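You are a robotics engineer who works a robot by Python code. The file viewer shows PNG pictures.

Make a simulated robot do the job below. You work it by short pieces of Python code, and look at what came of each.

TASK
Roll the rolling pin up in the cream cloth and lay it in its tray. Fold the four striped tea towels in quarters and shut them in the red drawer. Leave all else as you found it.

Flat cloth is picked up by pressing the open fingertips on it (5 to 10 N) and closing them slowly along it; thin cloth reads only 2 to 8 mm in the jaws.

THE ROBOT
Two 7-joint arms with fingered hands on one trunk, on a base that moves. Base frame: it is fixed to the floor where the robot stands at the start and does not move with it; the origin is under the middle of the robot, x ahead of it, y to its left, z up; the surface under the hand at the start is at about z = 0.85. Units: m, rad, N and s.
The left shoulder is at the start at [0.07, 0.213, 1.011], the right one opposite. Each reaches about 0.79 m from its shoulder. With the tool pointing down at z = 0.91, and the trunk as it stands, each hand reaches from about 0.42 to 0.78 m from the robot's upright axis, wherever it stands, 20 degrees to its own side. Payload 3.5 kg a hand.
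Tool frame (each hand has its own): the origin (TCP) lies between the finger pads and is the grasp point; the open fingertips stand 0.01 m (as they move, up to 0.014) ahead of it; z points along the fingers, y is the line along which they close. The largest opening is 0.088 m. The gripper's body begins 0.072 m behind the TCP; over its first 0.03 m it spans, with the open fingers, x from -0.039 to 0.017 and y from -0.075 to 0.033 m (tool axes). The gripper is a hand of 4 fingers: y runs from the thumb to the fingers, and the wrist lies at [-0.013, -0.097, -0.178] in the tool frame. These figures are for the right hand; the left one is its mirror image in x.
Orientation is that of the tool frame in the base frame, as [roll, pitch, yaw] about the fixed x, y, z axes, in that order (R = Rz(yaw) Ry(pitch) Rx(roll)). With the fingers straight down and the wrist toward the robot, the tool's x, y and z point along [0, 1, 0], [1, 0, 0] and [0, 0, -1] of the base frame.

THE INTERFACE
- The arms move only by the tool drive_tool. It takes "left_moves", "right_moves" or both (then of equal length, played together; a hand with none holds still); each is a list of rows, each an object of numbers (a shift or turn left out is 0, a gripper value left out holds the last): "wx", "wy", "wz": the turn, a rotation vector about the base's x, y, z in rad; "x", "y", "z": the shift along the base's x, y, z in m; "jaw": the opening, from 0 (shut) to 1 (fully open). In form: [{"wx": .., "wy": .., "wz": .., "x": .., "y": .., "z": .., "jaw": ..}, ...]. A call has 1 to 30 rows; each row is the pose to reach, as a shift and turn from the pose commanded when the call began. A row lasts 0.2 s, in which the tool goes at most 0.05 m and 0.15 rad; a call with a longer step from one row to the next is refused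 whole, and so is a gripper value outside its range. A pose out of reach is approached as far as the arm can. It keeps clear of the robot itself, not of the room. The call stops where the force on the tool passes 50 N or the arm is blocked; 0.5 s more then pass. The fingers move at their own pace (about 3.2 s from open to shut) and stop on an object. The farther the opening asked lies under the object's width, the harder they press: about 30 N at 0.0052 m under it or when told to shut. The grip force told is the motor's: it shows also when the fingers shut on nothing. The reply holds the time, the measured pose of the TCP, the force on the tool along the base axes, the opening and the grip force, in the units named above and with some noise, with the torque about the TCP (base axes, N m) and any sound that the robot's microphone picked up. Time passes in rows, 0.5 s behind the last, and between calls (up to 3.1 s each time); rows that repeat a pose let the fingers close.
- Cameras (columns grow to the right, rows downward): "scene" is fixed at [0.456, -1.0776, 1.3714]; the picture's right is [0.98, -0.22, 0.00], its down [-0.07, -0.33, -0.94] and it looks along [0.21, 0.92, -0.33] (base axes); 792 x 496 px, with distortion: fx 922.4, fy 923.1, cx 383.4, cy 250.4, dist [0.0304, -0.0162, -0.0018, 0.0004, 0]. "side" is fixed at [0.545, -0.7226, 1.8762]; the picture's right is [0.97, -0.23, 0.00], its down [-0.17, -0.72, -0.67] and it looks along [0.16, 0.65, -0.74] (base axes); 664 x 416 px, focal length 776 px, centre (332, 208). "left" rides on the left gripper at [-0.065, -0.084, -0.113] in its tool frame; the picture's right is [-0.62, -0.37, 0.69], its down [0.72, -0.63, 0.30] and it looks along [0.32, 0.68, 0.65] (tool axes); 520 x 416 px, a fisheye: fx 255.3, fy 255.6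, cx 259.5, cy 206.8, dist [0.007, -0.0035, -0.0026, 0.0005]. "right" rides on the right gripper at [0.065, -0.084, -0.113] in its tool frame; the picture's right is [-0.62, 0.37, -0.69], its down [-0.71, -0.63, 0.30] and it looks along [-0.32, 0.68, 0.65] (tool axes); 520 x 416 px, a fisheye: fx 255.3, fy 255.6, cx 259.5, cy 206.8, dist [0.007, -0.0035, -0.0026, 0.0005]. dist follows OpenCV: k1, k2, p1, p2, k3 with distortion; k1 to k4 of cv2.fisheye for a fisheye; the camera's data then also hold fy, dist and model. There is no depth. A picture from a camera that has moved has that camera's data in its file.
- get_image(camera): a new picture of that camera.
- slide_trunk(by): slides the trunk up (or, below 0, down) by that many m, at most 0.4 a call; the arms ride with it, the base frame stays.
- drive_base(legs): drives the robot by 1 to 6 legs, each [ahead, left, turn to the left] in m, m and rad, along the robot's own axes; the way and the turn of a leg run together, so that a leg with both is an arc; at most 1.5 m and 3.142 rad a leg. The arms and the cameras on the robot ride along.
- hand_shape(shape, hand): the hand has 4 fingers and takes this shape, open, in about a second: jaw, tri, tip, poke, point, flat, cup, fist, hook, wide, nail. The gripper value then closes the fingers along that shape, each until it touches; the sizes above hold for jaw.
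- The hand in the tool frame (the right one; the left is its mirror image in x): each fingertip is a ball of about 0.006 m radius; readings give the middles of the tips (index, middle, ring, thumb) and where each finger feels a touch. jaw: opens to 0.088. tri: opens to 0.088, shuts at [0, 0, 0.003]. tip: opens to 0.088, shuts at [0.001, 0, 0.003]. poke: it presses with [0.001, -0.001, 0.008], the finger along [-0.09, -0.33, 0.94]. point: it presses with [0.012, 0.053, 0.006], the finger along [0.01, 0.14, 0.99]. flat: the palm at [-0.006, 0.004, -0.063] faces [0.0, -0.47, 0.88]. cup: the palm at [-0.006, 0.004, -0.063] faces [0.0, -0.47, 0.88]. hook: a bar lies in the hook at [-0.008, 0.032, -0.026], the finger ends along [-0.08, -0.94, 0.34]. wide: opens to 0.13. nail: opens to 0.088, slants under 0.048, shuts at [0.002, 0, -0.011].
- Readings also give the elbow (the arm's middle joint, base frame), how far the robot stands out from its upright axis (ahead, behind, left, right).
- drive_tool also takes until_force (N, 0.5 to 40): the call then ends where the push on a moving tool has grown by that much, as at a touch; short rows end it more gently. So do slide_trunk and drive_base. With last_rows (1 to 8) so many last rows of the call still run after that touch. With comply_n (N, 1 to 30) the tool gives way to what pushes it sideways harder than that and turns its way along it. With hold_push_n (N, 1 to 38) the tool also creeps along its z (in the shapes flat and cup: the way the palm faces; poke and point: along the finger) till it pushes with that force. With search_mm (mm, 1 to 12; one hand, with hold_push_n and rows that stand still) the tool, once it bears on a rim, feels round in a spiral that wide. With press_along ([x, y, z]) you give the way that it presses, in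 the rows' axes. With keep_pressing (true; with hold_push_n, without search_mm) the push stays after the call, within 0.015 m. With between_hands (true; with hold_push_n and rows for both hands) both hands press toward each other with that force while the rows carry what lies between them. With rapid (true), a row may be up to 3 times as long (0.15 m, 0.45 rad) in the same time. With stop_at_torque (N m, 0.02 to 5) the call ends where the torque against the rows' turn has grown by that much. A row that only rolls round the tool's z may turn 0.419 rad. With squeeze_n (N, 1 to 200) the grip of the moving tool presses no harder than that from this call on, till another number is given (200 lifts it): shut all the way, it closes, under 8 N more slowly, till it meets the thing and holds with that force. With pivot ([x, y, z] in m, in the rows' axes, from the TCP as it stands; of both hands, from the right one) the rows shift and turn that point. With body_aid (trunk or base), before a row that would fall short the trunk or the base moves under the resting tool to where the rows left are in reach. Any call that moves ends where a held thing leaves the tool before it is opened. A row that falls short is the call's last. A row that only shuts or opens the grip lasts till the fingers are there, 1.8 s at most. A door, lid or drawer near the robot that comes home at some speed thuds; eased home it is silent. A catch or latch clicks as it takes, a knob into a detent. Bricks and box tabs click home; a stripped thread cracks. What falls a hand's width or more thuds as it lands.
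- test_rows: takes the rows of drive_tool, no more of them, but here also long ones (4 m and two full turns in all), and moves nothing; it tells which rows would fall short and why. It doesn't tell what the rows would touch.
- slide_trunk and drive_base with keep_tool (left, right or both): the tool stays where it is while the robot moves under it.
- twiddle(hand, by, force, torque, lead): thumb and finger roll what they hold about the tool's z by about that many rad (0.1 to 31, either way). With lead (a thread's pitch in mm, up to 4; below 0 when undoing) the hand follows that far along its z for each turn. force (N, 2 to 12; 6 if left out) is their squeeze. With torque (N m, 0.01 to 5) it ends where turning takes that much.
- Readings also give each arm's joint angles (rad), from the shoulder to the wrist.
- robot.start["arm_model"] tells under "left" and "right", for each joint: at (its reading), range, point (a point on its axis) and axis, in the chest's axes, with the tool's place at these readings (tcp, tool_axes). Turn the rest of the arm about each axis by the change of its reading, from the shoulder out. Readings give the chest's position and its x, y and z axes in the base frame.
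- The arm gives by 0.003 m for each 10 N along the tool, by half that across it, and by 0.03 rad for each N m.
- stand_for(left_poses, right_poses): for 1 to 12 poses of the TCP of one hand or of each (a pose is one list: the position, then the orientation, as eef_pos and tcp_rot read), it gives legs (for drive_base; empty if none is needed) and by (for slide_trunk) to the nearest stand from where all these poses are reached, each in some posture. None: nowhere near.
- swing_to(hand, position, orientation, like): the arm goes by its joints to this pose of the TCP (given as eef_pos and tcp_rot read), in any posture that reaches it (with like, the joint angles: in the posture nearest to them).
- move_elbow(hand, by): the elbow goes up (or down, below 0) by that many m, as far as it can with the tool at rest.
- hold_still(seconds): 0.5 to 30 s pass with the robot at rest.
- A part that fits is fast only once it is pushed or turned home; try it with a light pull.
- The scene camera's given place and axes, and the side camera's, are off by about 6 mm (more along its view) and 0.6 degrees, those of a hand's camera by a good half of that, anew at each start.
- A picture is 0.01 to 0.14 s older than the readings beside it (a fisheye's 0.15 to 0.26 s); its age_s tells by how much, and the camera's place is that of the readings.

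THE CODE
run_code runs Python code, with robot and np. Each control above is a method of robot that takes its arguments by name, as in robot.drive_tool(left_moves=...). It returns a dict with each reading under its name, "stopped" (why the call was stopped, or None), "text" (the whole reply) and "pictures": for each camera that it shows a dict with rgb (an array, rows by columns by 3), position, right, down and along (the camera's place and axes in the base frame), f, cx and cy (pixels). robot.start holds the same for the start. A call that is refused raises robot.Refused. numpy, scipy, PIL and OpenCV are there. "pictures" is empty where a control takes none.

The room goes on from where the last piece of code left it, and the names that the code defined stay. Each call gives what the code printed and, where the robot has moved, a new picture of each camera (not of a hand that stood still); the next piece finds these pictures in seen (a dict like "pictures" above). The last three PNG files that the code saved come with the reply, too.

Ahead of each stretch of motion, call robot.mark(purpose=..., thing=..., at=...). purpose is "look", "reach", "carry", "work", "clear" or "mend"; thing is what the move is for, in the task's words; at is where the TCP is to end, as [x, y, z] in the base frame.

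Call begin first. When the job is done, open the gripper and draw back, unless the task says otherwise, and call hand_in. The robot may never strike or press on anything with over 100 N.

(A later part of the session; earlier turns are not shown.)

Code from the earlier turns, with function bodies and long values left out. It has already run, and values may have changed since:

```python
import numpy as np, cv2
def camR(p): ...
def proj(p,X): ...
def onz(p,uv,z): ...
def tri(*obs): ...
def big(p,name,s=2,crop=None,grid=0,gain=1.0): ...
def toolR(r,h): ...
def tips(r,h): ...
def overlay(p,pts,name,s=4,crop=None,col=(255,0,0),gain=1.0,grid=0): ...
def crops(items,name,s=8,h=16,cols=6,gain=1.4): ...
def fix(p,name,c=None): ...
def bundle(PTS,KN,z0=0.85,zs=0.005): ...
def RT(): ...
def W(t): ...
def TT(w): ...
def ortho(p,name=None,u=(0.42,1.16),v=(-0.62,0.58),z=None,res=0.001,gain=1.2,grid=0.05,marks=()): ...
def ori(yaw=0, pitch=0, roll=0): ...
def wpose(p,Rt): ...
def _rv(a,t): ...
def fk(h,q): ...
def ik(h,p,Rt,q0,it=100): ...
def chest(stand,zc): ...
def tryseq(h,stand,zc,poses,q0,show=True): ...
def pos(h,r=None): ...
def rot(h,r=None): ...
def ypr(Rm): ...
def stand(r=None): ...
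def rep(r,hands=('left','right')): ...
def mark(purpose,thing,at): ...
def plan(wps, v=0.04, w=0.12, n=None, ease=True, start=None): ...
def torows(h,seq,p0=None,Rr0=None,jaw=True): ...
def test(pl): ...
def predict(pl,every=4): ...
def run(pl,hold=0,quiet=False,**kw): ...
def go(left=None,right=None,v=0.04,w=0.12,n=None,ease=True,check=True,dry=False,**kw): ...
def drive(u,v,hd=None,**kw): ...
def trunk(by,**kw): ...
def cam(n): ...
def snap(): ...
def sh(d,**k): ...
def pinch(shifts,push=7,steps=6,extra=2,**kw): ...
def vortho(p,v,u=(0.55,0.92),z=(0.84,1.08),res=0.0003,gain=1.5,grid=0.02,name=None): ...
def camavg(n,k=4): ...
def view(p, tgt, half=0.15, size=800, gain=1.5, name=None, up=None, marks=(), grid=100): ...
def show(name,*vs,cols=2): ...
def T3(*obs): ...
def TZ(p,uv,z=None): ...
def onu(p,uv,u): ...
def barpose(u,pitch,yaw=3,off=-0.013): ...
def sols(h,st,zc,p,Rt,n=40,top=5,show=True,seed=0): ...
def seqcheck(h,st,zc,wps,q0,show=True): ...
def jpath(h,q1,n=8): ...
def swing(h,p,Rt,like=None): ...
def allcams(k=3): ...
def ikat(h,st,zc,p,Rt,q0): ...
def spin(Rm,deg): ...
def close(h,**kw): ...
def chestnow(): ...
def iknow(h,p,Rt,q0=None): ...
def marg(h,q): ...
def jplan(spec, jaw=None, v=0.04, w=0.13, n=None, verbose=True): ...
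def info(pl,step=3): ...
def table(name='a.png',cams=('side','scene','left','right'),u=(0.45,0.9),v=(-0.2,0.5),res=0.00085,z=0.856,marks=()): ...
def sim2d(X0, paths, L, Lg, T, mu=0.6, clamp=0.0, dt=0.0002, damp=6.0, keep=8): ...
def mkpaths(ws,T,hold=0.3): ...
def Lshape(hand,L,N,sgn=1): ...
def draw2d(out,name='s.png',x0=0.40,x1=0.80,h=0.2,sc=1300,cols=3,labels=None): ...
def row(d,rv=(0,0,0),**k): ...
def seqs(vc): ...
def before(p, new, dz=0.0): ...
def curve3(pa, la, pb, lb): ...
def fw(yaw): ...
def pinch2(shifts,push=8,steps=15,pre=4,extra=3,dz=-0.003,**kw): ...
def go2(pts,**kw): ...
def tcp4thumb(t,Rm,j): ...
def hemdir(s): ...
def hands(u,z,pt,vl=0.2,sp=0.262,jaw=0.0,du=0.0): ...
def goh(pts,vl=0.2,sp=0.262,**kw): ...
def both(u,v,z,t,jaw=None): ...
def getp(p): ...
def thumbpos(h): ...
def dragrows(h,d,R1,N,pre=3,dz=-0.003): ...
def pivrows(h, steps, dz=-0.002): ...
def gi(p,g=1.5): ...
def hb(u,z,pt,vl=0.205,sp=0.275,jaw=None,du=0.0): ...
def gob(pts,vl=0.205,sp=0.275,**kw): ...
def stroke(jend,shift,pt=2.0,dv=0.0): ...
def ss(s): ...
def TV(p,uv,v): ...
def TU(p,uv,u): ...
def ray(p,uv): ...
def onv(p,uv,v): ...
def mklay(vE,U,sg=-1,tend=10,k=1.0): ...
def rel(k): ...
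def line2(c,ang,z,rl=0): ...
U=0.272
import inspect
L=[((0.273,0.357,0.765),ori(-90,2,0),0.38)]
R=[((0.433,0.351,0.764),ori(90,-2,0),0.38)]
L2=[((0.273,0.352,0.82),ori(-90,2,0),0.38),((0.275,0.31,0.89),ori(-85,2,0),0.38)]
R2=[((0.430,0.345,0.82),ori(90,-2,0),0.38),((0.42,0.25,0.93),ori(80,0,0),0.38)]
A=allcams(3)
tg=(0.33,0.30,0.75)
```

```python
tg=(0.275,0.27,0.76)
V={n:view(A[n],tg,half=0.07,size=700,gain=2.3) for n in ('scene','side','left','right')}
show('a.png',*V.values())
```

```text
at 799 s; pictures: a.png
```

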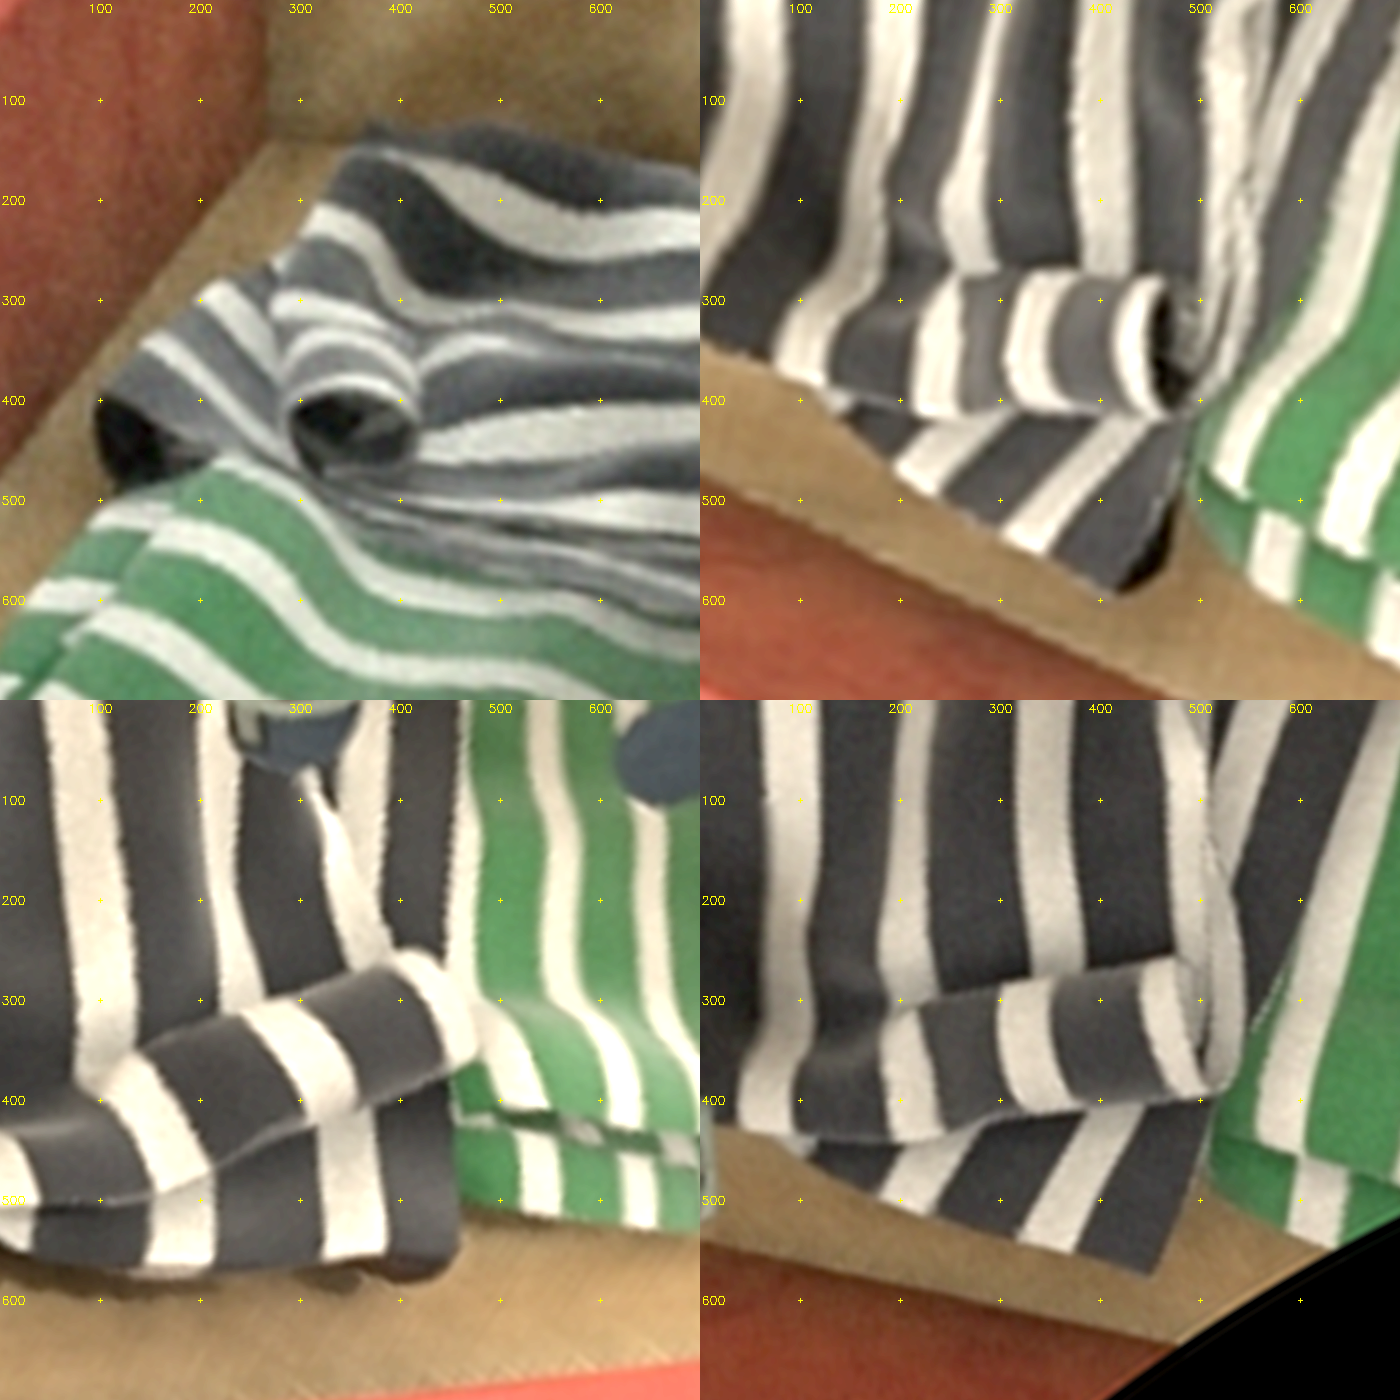

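```python
print(type(V['scene']), list(V['scene'].keys()) if isinstance(V['scene'],dict) else '')
def tri(**k): return T3(*[(V[n],p) for n,p in k.items()])
print('mouth +u',tri(scene=(415,425),side=(462,275),right=(474,258),left=(418,250)))
print('mouth -u',tri(scene=(290,425),side=(472,412),right=(505,392),left=(475,355)))
print('mouth top',tri(scene=(355,393),side=(450,345),right=(480,320),left=(455,290)))
print('stripe2 top',tri(scene=(345,335),side=(335,340),right=(326,335),left=(305,345)))
print('stripe3 top',tri(scene=(320,300),side=(236,345),right=(206,370),left=(150,420)))
print('lower corner',tri(scene=(97,415),side=(418,593),right=(452,574),left=(455,550)))
print('green corner',tri(scene=(225,460),side=(497,460),right=(510,420),left=(455,405)))
```

```text
<class 'dict'> ['position', 'right', 'down', 'along', 'f', 'cx', 'cy', 'rgb']
Traceback (most recent call last):
  File "code355", line 4, in <module>
    print('mouth +u',tri(scene=(415,425),side=(462,275),right=(474,258),left=(418,250)))
                     ~~~^^^^^^^^^^^^^^^^^^^^^^^^^^^^^^^^^^^^^^^^^^^^^^^^^^^^^^^^^^^^^^^
  File "code355", line 3, in tri
    def tri(**k): return T3(*[(V[n],p) for n,p in k.items()])
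                         ~~^^^^^^^^^^^^^^^^^^^^^^^^^^^^^^^^^^
TypeError: tri() takes 0 positional arguments but 4 were given
at 799 s; pictures: none, as the robot has not moved
```

```python
import dis
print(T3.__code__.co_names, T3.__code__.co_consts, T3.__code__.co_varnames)
def T3(*obs):
    Am=np.zeros((3,3)); b=np.zeros(3); rs=[]
    for p,uv in obs:
        o,d=ray(p,uv); o=np.array(TT(o),float); d=np.array(TT(d),float); d/=np.linalg.norm(d)
        P=np.eye(3)-np.outer(d,d); Am+=P; b+=P@o; rs.append((o,P))
    x=np.linalg.solve(Am,b)
    return x.round(4),[round(float(np.linalg.norm(P@(x-o)))*1000,1) for o,P in rs]
def t4(**k): return T3(*[(V[n],p) for n,p in k.items()])
print('mouth +u',t4(scene=(415,425),side=(462,275),right=(474,258),left=(418,250)))
print('mouth -u',t4(scene=(290,425),side=(472,412),right=(505,392),left=(475,355)))
print('mouth top',t4(scene=(355,393),side=(450,345),right=(480,320),left=(455,290)))
print('stripe2 top',t4(scene=(345,335),side=(335,340),right=(326,335),left=(305,345)))
print('stripe3 top',t4(scene=(320,300),side=(236,345),right=(206,370),left=(150,420)))
print('lower corner',t4(scene=(97,415),side=(418,593),right=(452,574),left=(455,550)))
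print('green corner',t4(scene=(225,460),side=(497,460),right=(510,420),left=(455,405)))
users=[k for k,v in list(globals().items()) if hasattr(v,'__code__') and 'tri' in v.__code__.co_names]
print(users)
```

```text
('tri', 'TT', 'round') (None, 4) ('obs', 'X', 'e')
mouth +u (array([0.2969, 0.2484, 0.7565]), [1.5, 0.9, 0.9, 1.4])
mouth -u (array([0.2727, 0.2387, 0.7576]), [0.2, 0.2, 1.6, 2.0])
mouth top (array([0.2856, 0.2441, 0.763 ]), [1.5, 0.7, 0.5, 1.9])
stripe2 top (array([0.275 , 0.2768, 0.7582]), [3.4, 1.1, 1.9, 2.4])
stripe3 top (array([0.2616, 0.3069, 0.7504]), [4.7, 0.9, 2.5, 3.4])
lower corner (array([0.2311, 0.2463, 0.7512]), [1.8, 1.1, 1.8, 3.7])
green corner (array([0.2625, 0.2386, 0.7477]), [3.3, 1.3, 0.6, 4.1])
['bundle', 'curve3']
at 799 s; pictures: none, as the robot has not moved
```

```python
def tri(*obs):
    Am=np.zeros((3,3)); b=np.zeros(3); rs=[]
    for p,uv in obs:
        o,d=ray(p,uv); o=np.array(o,float); d=np.array(d,float); d/=np.linalg.norm(d)
        P=np.eye(3)-np.outer(d,d); Am+=P; b+=P@o; rs.append((o,P))
    x=np.linalg.solve(Am,b)
    return x,[round(float(np.linalg.norm(P@(x-o))),4) for o,P in rs]
def tcp4index(t,Rm,j,h='left'): return np.array(t)-Rm@np.array([-0.005 if h=='left' else 0.005,0.006+0.043*j,0.003])
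Rs=ori(18,-15,0); j0=0.62
p0=tcp4index((0.308,0.262,0.748),Rs,j0); print(p0, 'thumb',p0+Rs@np.array([0,-(0.0065+0.0435*j0),0.003]))
W1=[(p0+np.array([0.006,0.01,0.105]),ori(-10,-10,0),j0),(p0+np.array([0.003,0,0.04]),Rs,j0)]
_=go(left=W1+[(p0,Rs,j0),((0.247,0.25,0.772),ori(5,-15,0),0.0)],dry=True)
for t in [(0.308,0.262),(0.30,0.288)]:
    pass
V2={n:view(A[n],(0.31,0.27,0.75),half=0.07,size=700,gain=2.3,marks=[(0.308,0.262,0.742),(0.299,0.289,0.742)]) for n in ('scene','side','left','right')}
show('a.png',*V2.values())
```

```text
[0.27719026 0.25724662 0.75935081] thumb [0.24570459 0.2470163  0.7651157 ]
20 rows ['every row is in reach']
  predict left max err 0.0002 elbow max v 0.417 end [0.16 0.34 1.25] q [ 1.98 -0.08  0.45  2.05  0.32  0.41 -0.18]
at 799 s; pictures: scene, side, a.png
```

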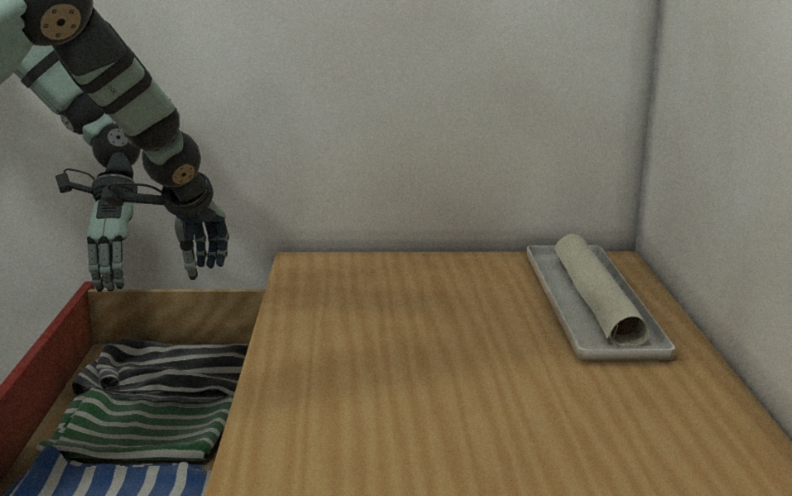

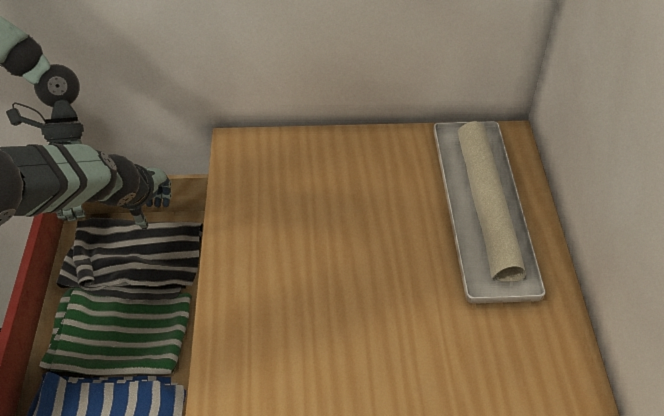

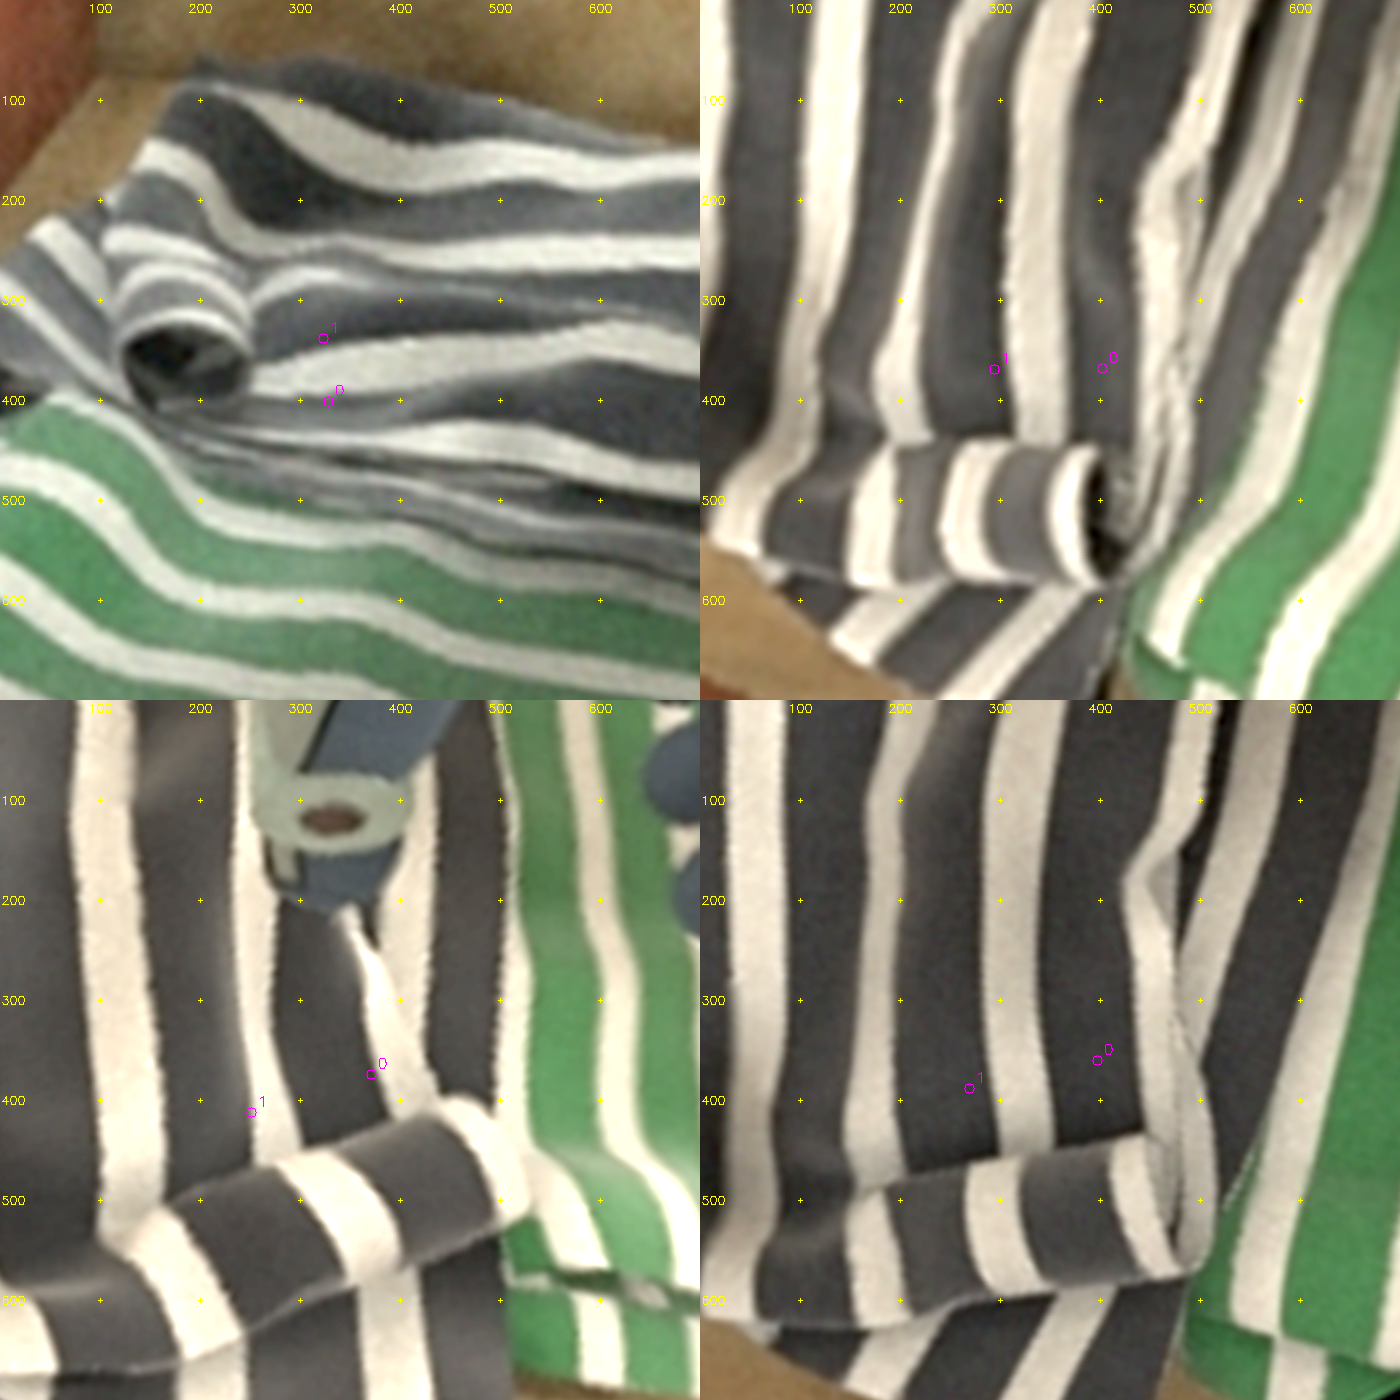

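```python
mark('mend','black striped tea towel',tuple(p0))
r=go(left=W1+[(p0,Rs,j0)],v=0.025)
A=allcams(2)
show('a.png',*[view(A[n],(0.285,0.265,0.76),half=0.09,size=700,gain=2.2) for n in ('scene','side','left','right')])
```

```text
t=803.6 stopped: None | stand [-0.058  0.008 30.107] zc 1.154
   * left joints allow a turn about the tool's z of : [2.793, -1.222]
   left [0.2769 0.2578 0.7591] ypr [ 18.2 -15.2   0.1] w 0.0535 g 0.1 F [ 0.2 -0.7  0.8] elb [0.16 0.33 1.23] q [ 1.92 -0.1   0.5   1.91  0.46  0.34  0.05]
at 804 s; pictures: scene, left, side, a.png
```

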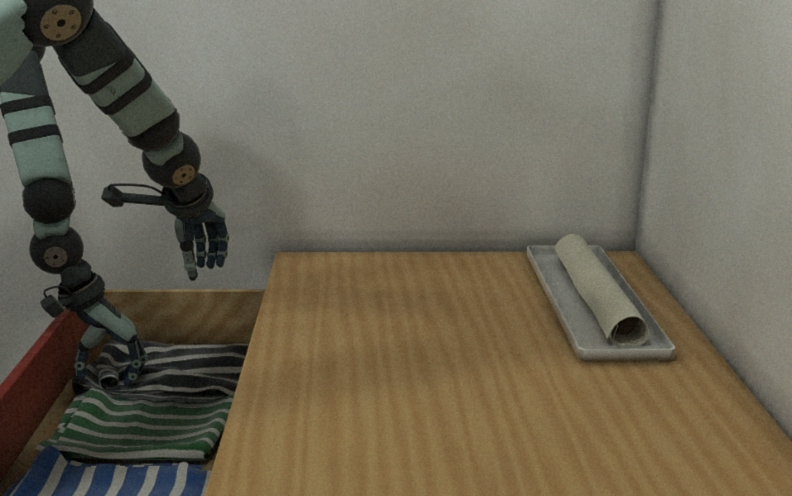

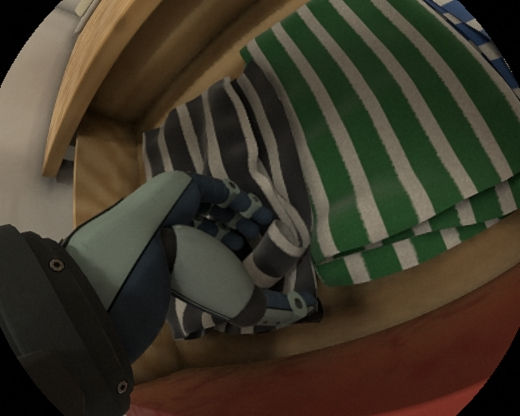

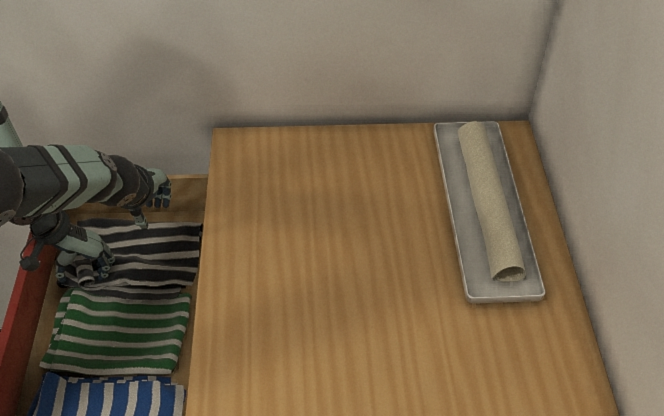

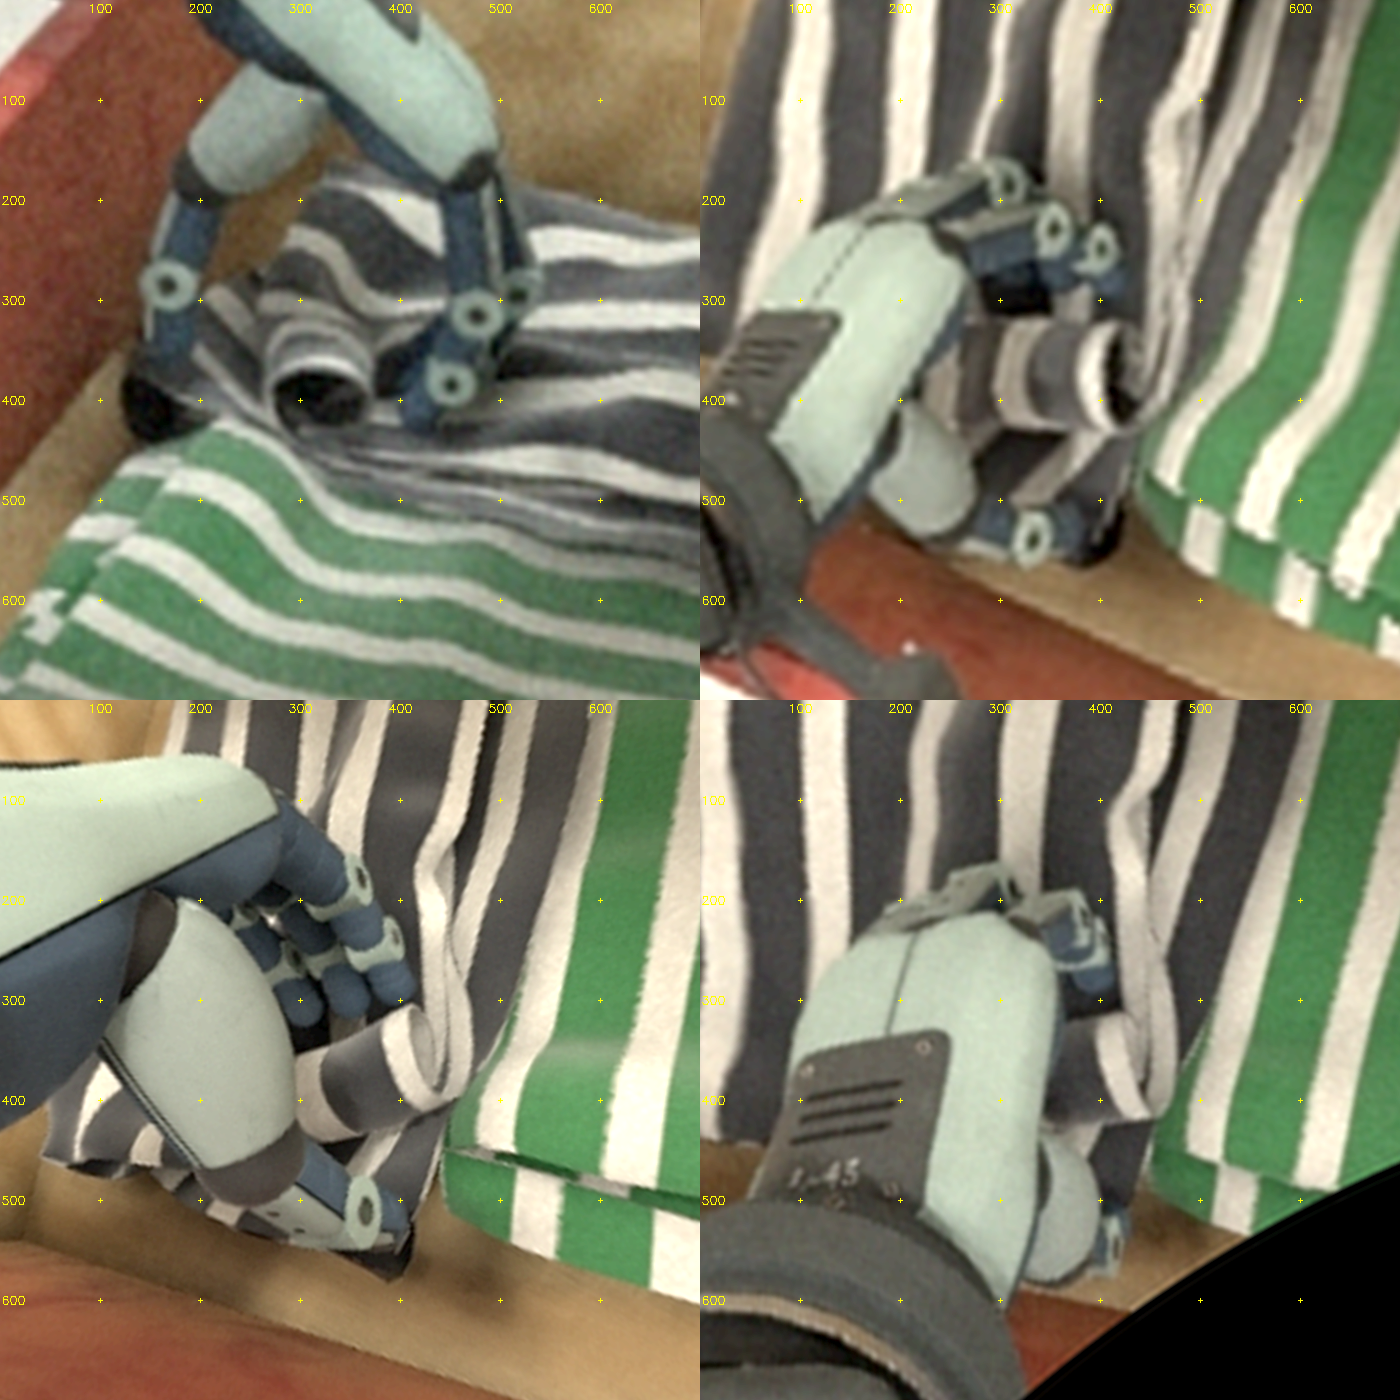

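```python
R1=ori(16,-15,0); R2=ori(12,-15,0)
S=[(tcp4index((0.288,0.257,0.748),R1,0.5),R1,0.5),(tcp4index((0.269,0.253,0.754),R2,0.33),R2,0.33)]
for p,Rm,j in S: print(p.round(3),(p+Rm@np.array([0,-(0.0065+0.0435*j),0.003])).round(3))
mark('mend','black striped tea towel',tuple(S[-1][0]))
r=go(left=S,n=7,ease=False)
A=allcams(2)
show('a.png',*[view(A[n],(0.275,0.265,0.76),half=0.09,size=700,gain=2.2) for n in ('scene','side','left','right')])
```

```text
[0.262 0.255 0.758] [0.235 0.247 0.762]
[0.25  0.254 0.762] [0.229 0.25  0.765]
t=805.7 stopped: None | stand [-0.058  0.008 30.107] zc 1.154
   * left joints allow a turn about the tool's z of : [2.793, -1.571]
   left [0.2494 0.2541 0.7622] ypr [ 12.1 -14.9  -0. ] w 0.0287 g 0.0 F [ 0.8 -0.6  0.6] elb [0.16 0.34 1.24] q [ 1.94 -0.08  0.48  2.03  0.4   0.44 -0.04]
at 806 s; pictures: scene, left, side, a.png
```

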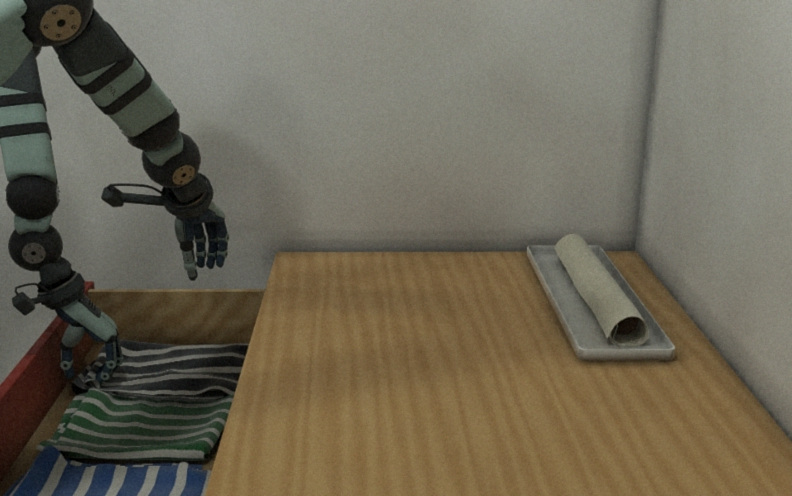

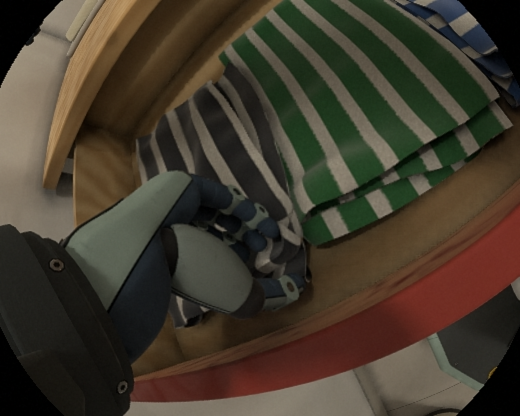

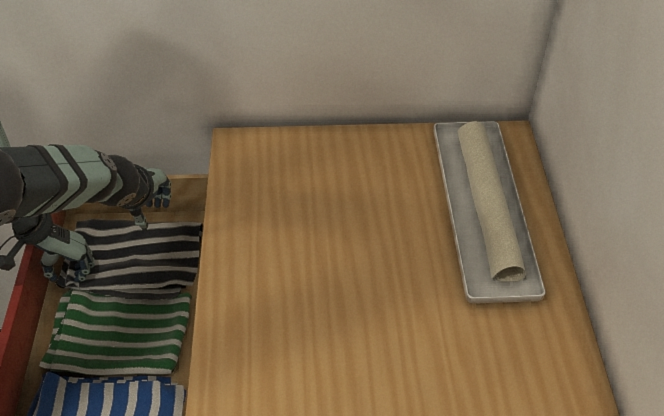

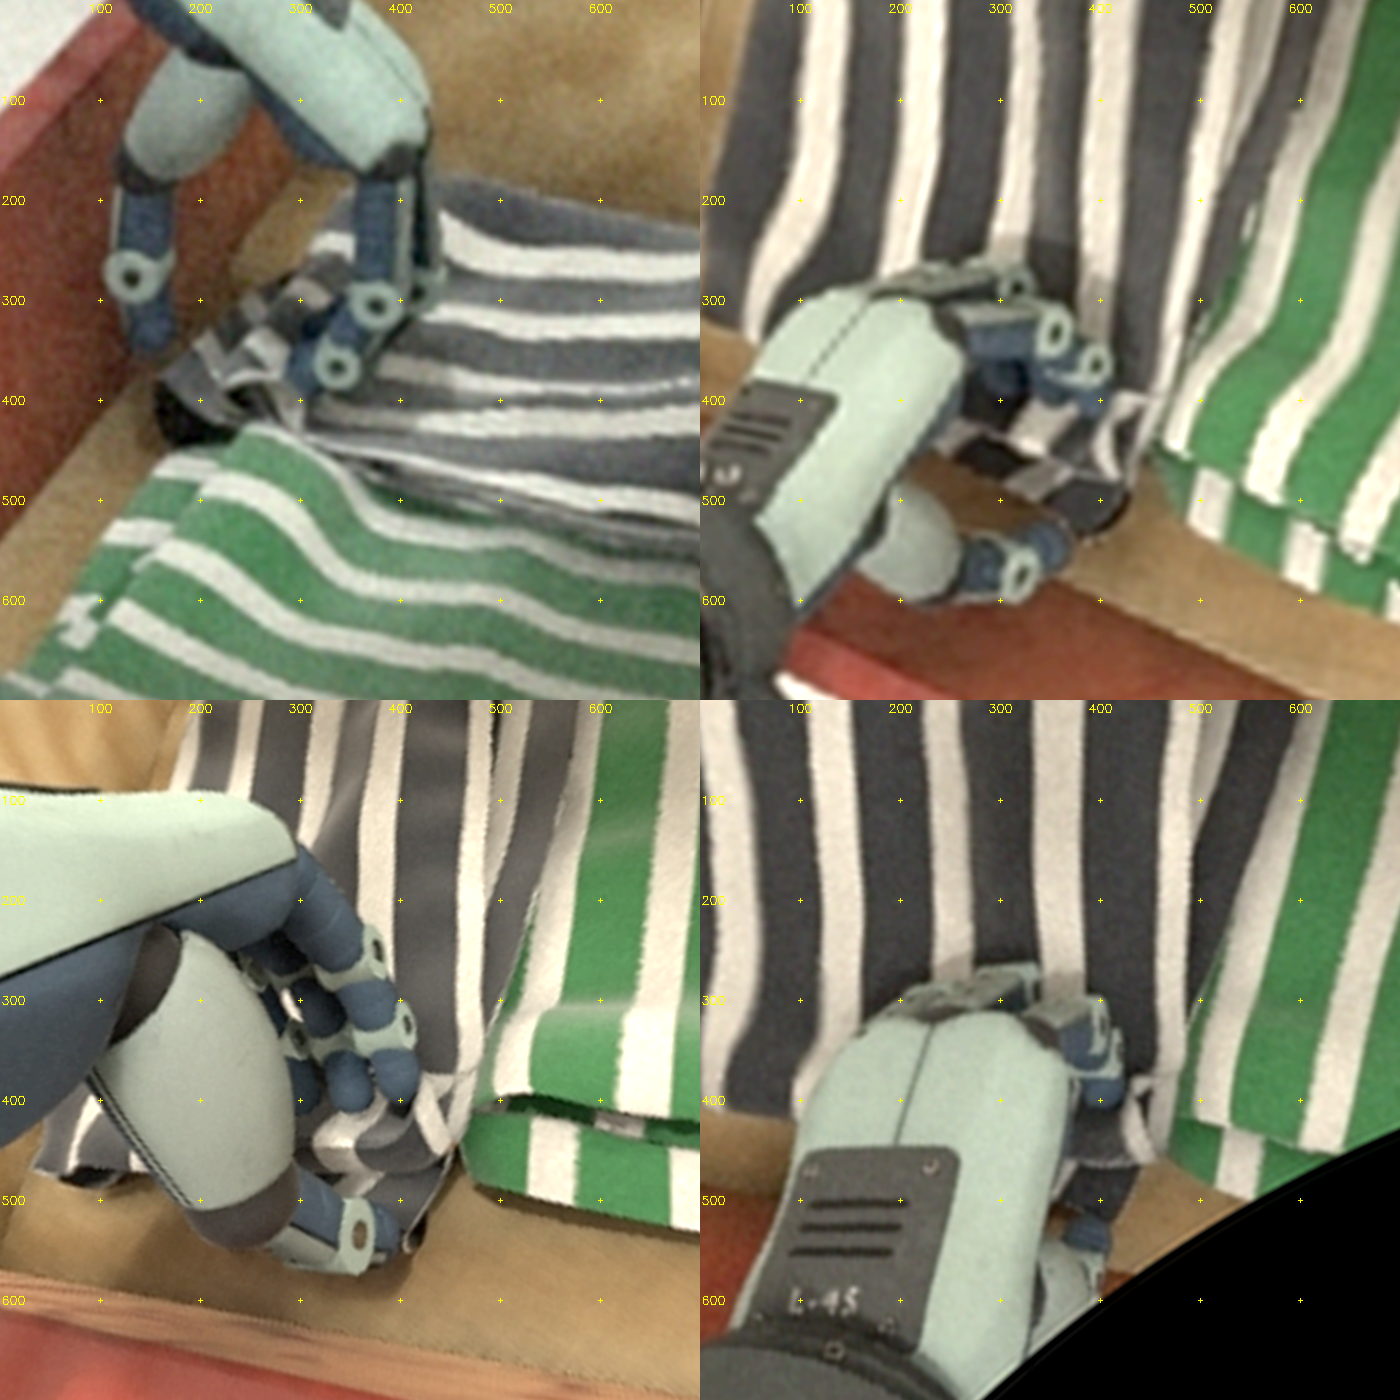

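```python
A=allcams(4)
V={n:view(A[n],(0.26,0.255,0.752),half=0.045,size=700,gain=2.6) for n in ('scene','side','left','right')}
show('a.png',*V.values())
table('b.png',u=(0.18,0.52),v=(0.1,0.44),res=0.0005,z=0.745)
```

```text
at 806 s; pictures: a.png, b.png
```

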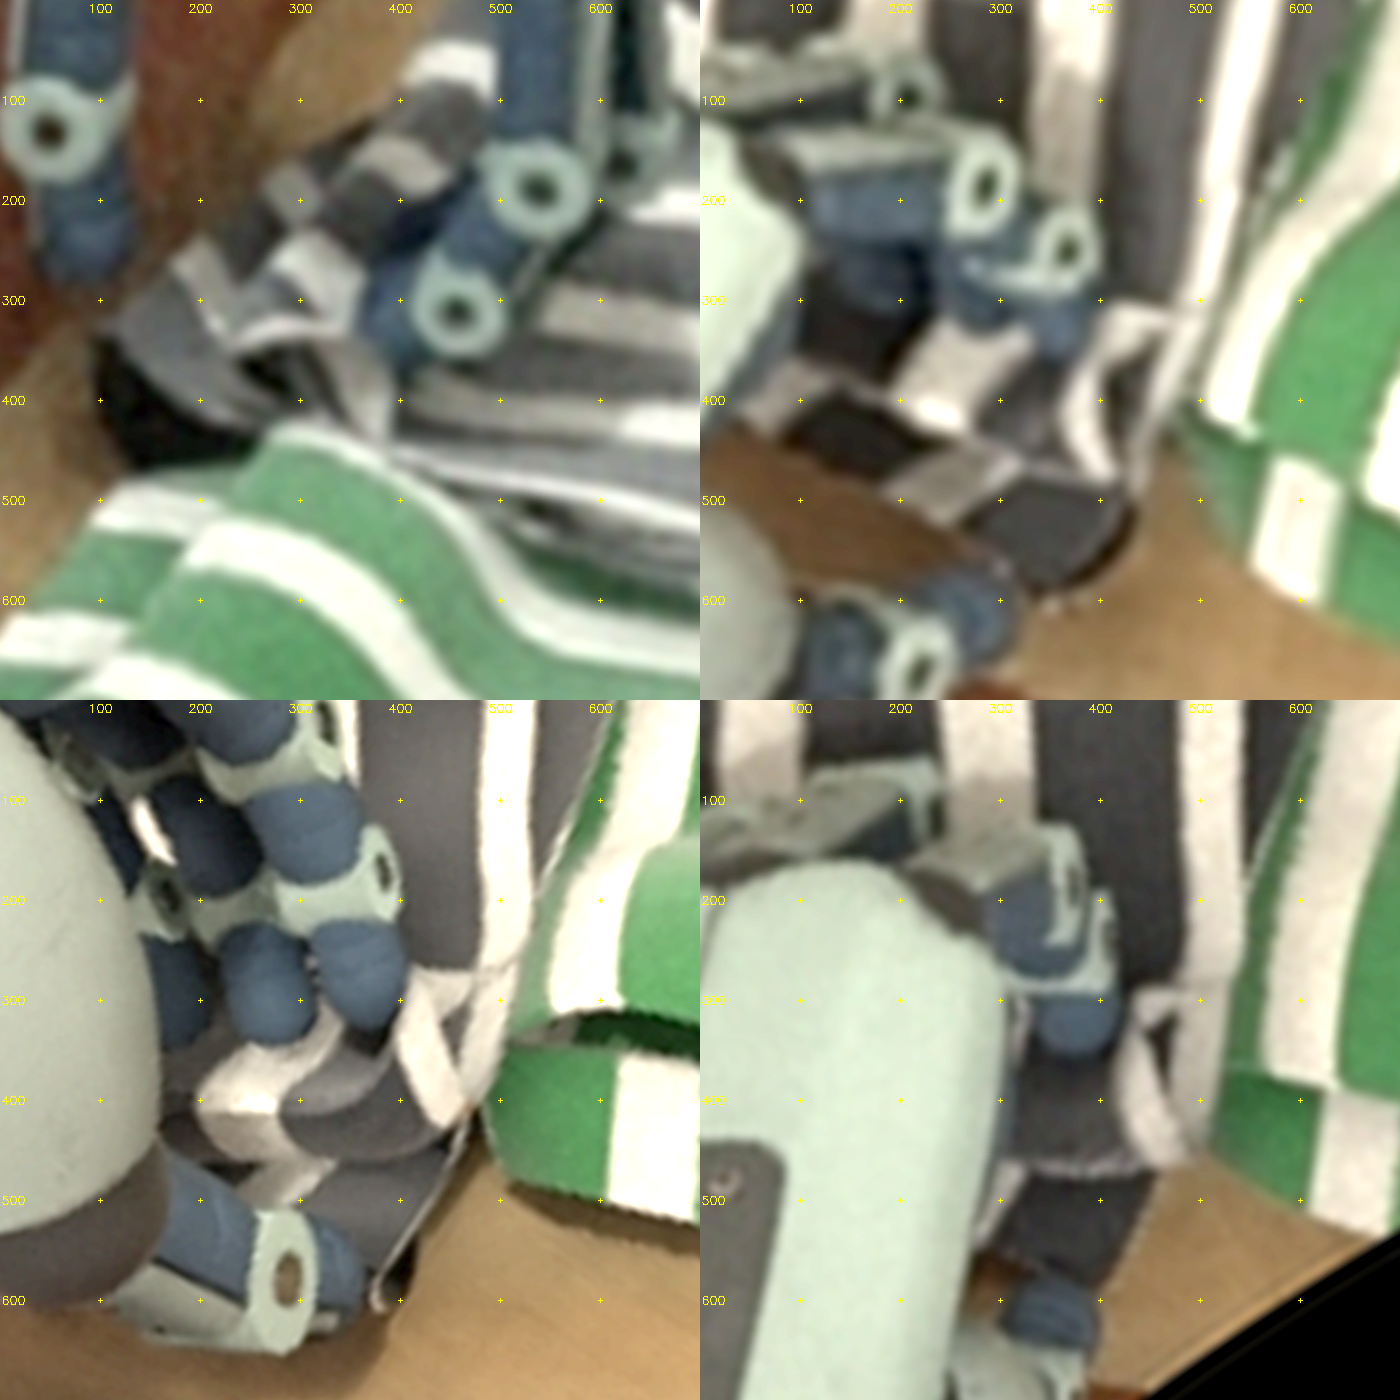

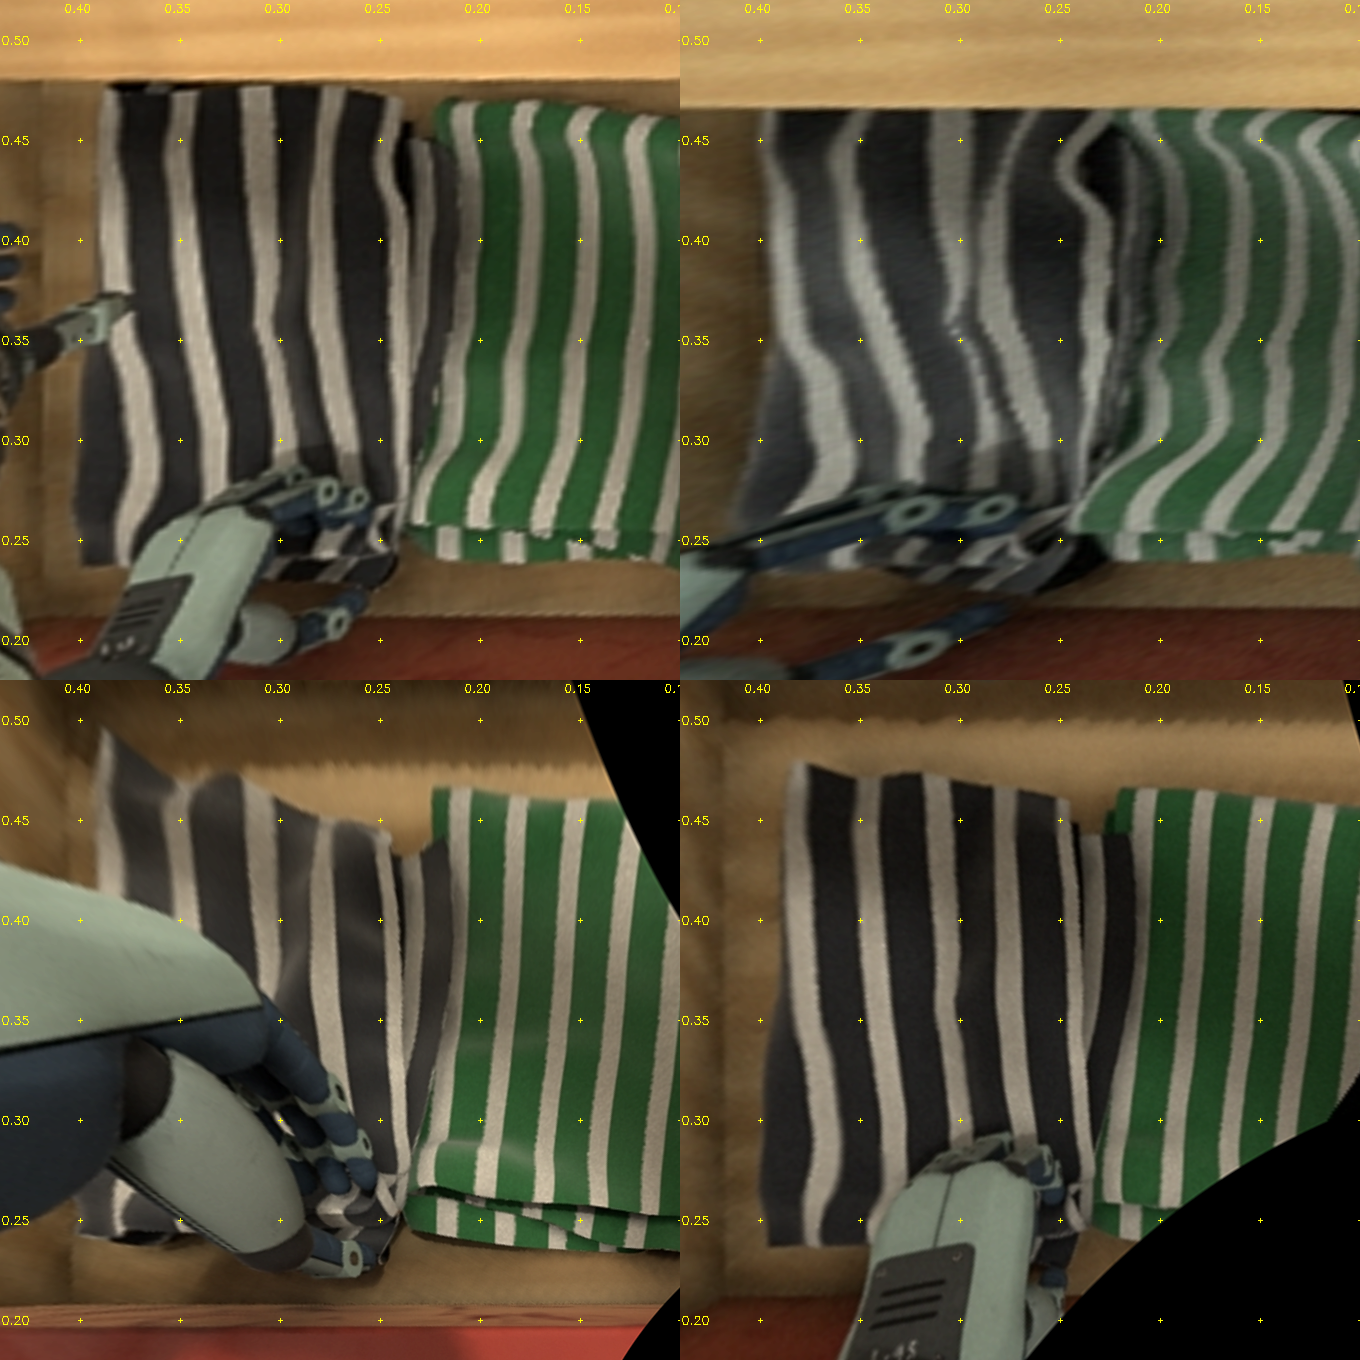

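```python
R3=ori(8,-15,0)
S=[(tcp4index((0.255,0.252,0.757),R3,0.19),R3,0.19)]
for p,Rm,j in S: print(p.round(3),(p+Rm@np.array([0,-(0.0065+0.0435*j),0.003])).round(3))
mark('mend','black striped tea towel',tuple(S[-1][0]))
r=go(left=S,n=4,ease=False)
A=allcams(2)
V={n:view(A[n],(0.255,0.255,0.752),half=0.05,size=700,gain=2.6) for n in ('scene','side','left','right')}
show('a.png',*V.values())
```

```text
[0.242 0.255 0.764] [0.227 0.253 0.764]
t=807.1 stopped: None | stand [-0.058  0.008 30.107] zc 1.154
   * left joints allow a turn about the tool's z of : [2.967, -1.571]
   left [0.2423 0.2554 0.7635] ypr [  8.2 -15.1   0. ] w 0.0172 g 0.0 F [ 0.4 -0.8  0.8] elb [0.15 0.34 1.24] q [ 1.95 -0.06  0.45  2.05  0.35  0.44 -0.14]
at 807 s; pictures: scene, left, side, a.png
```

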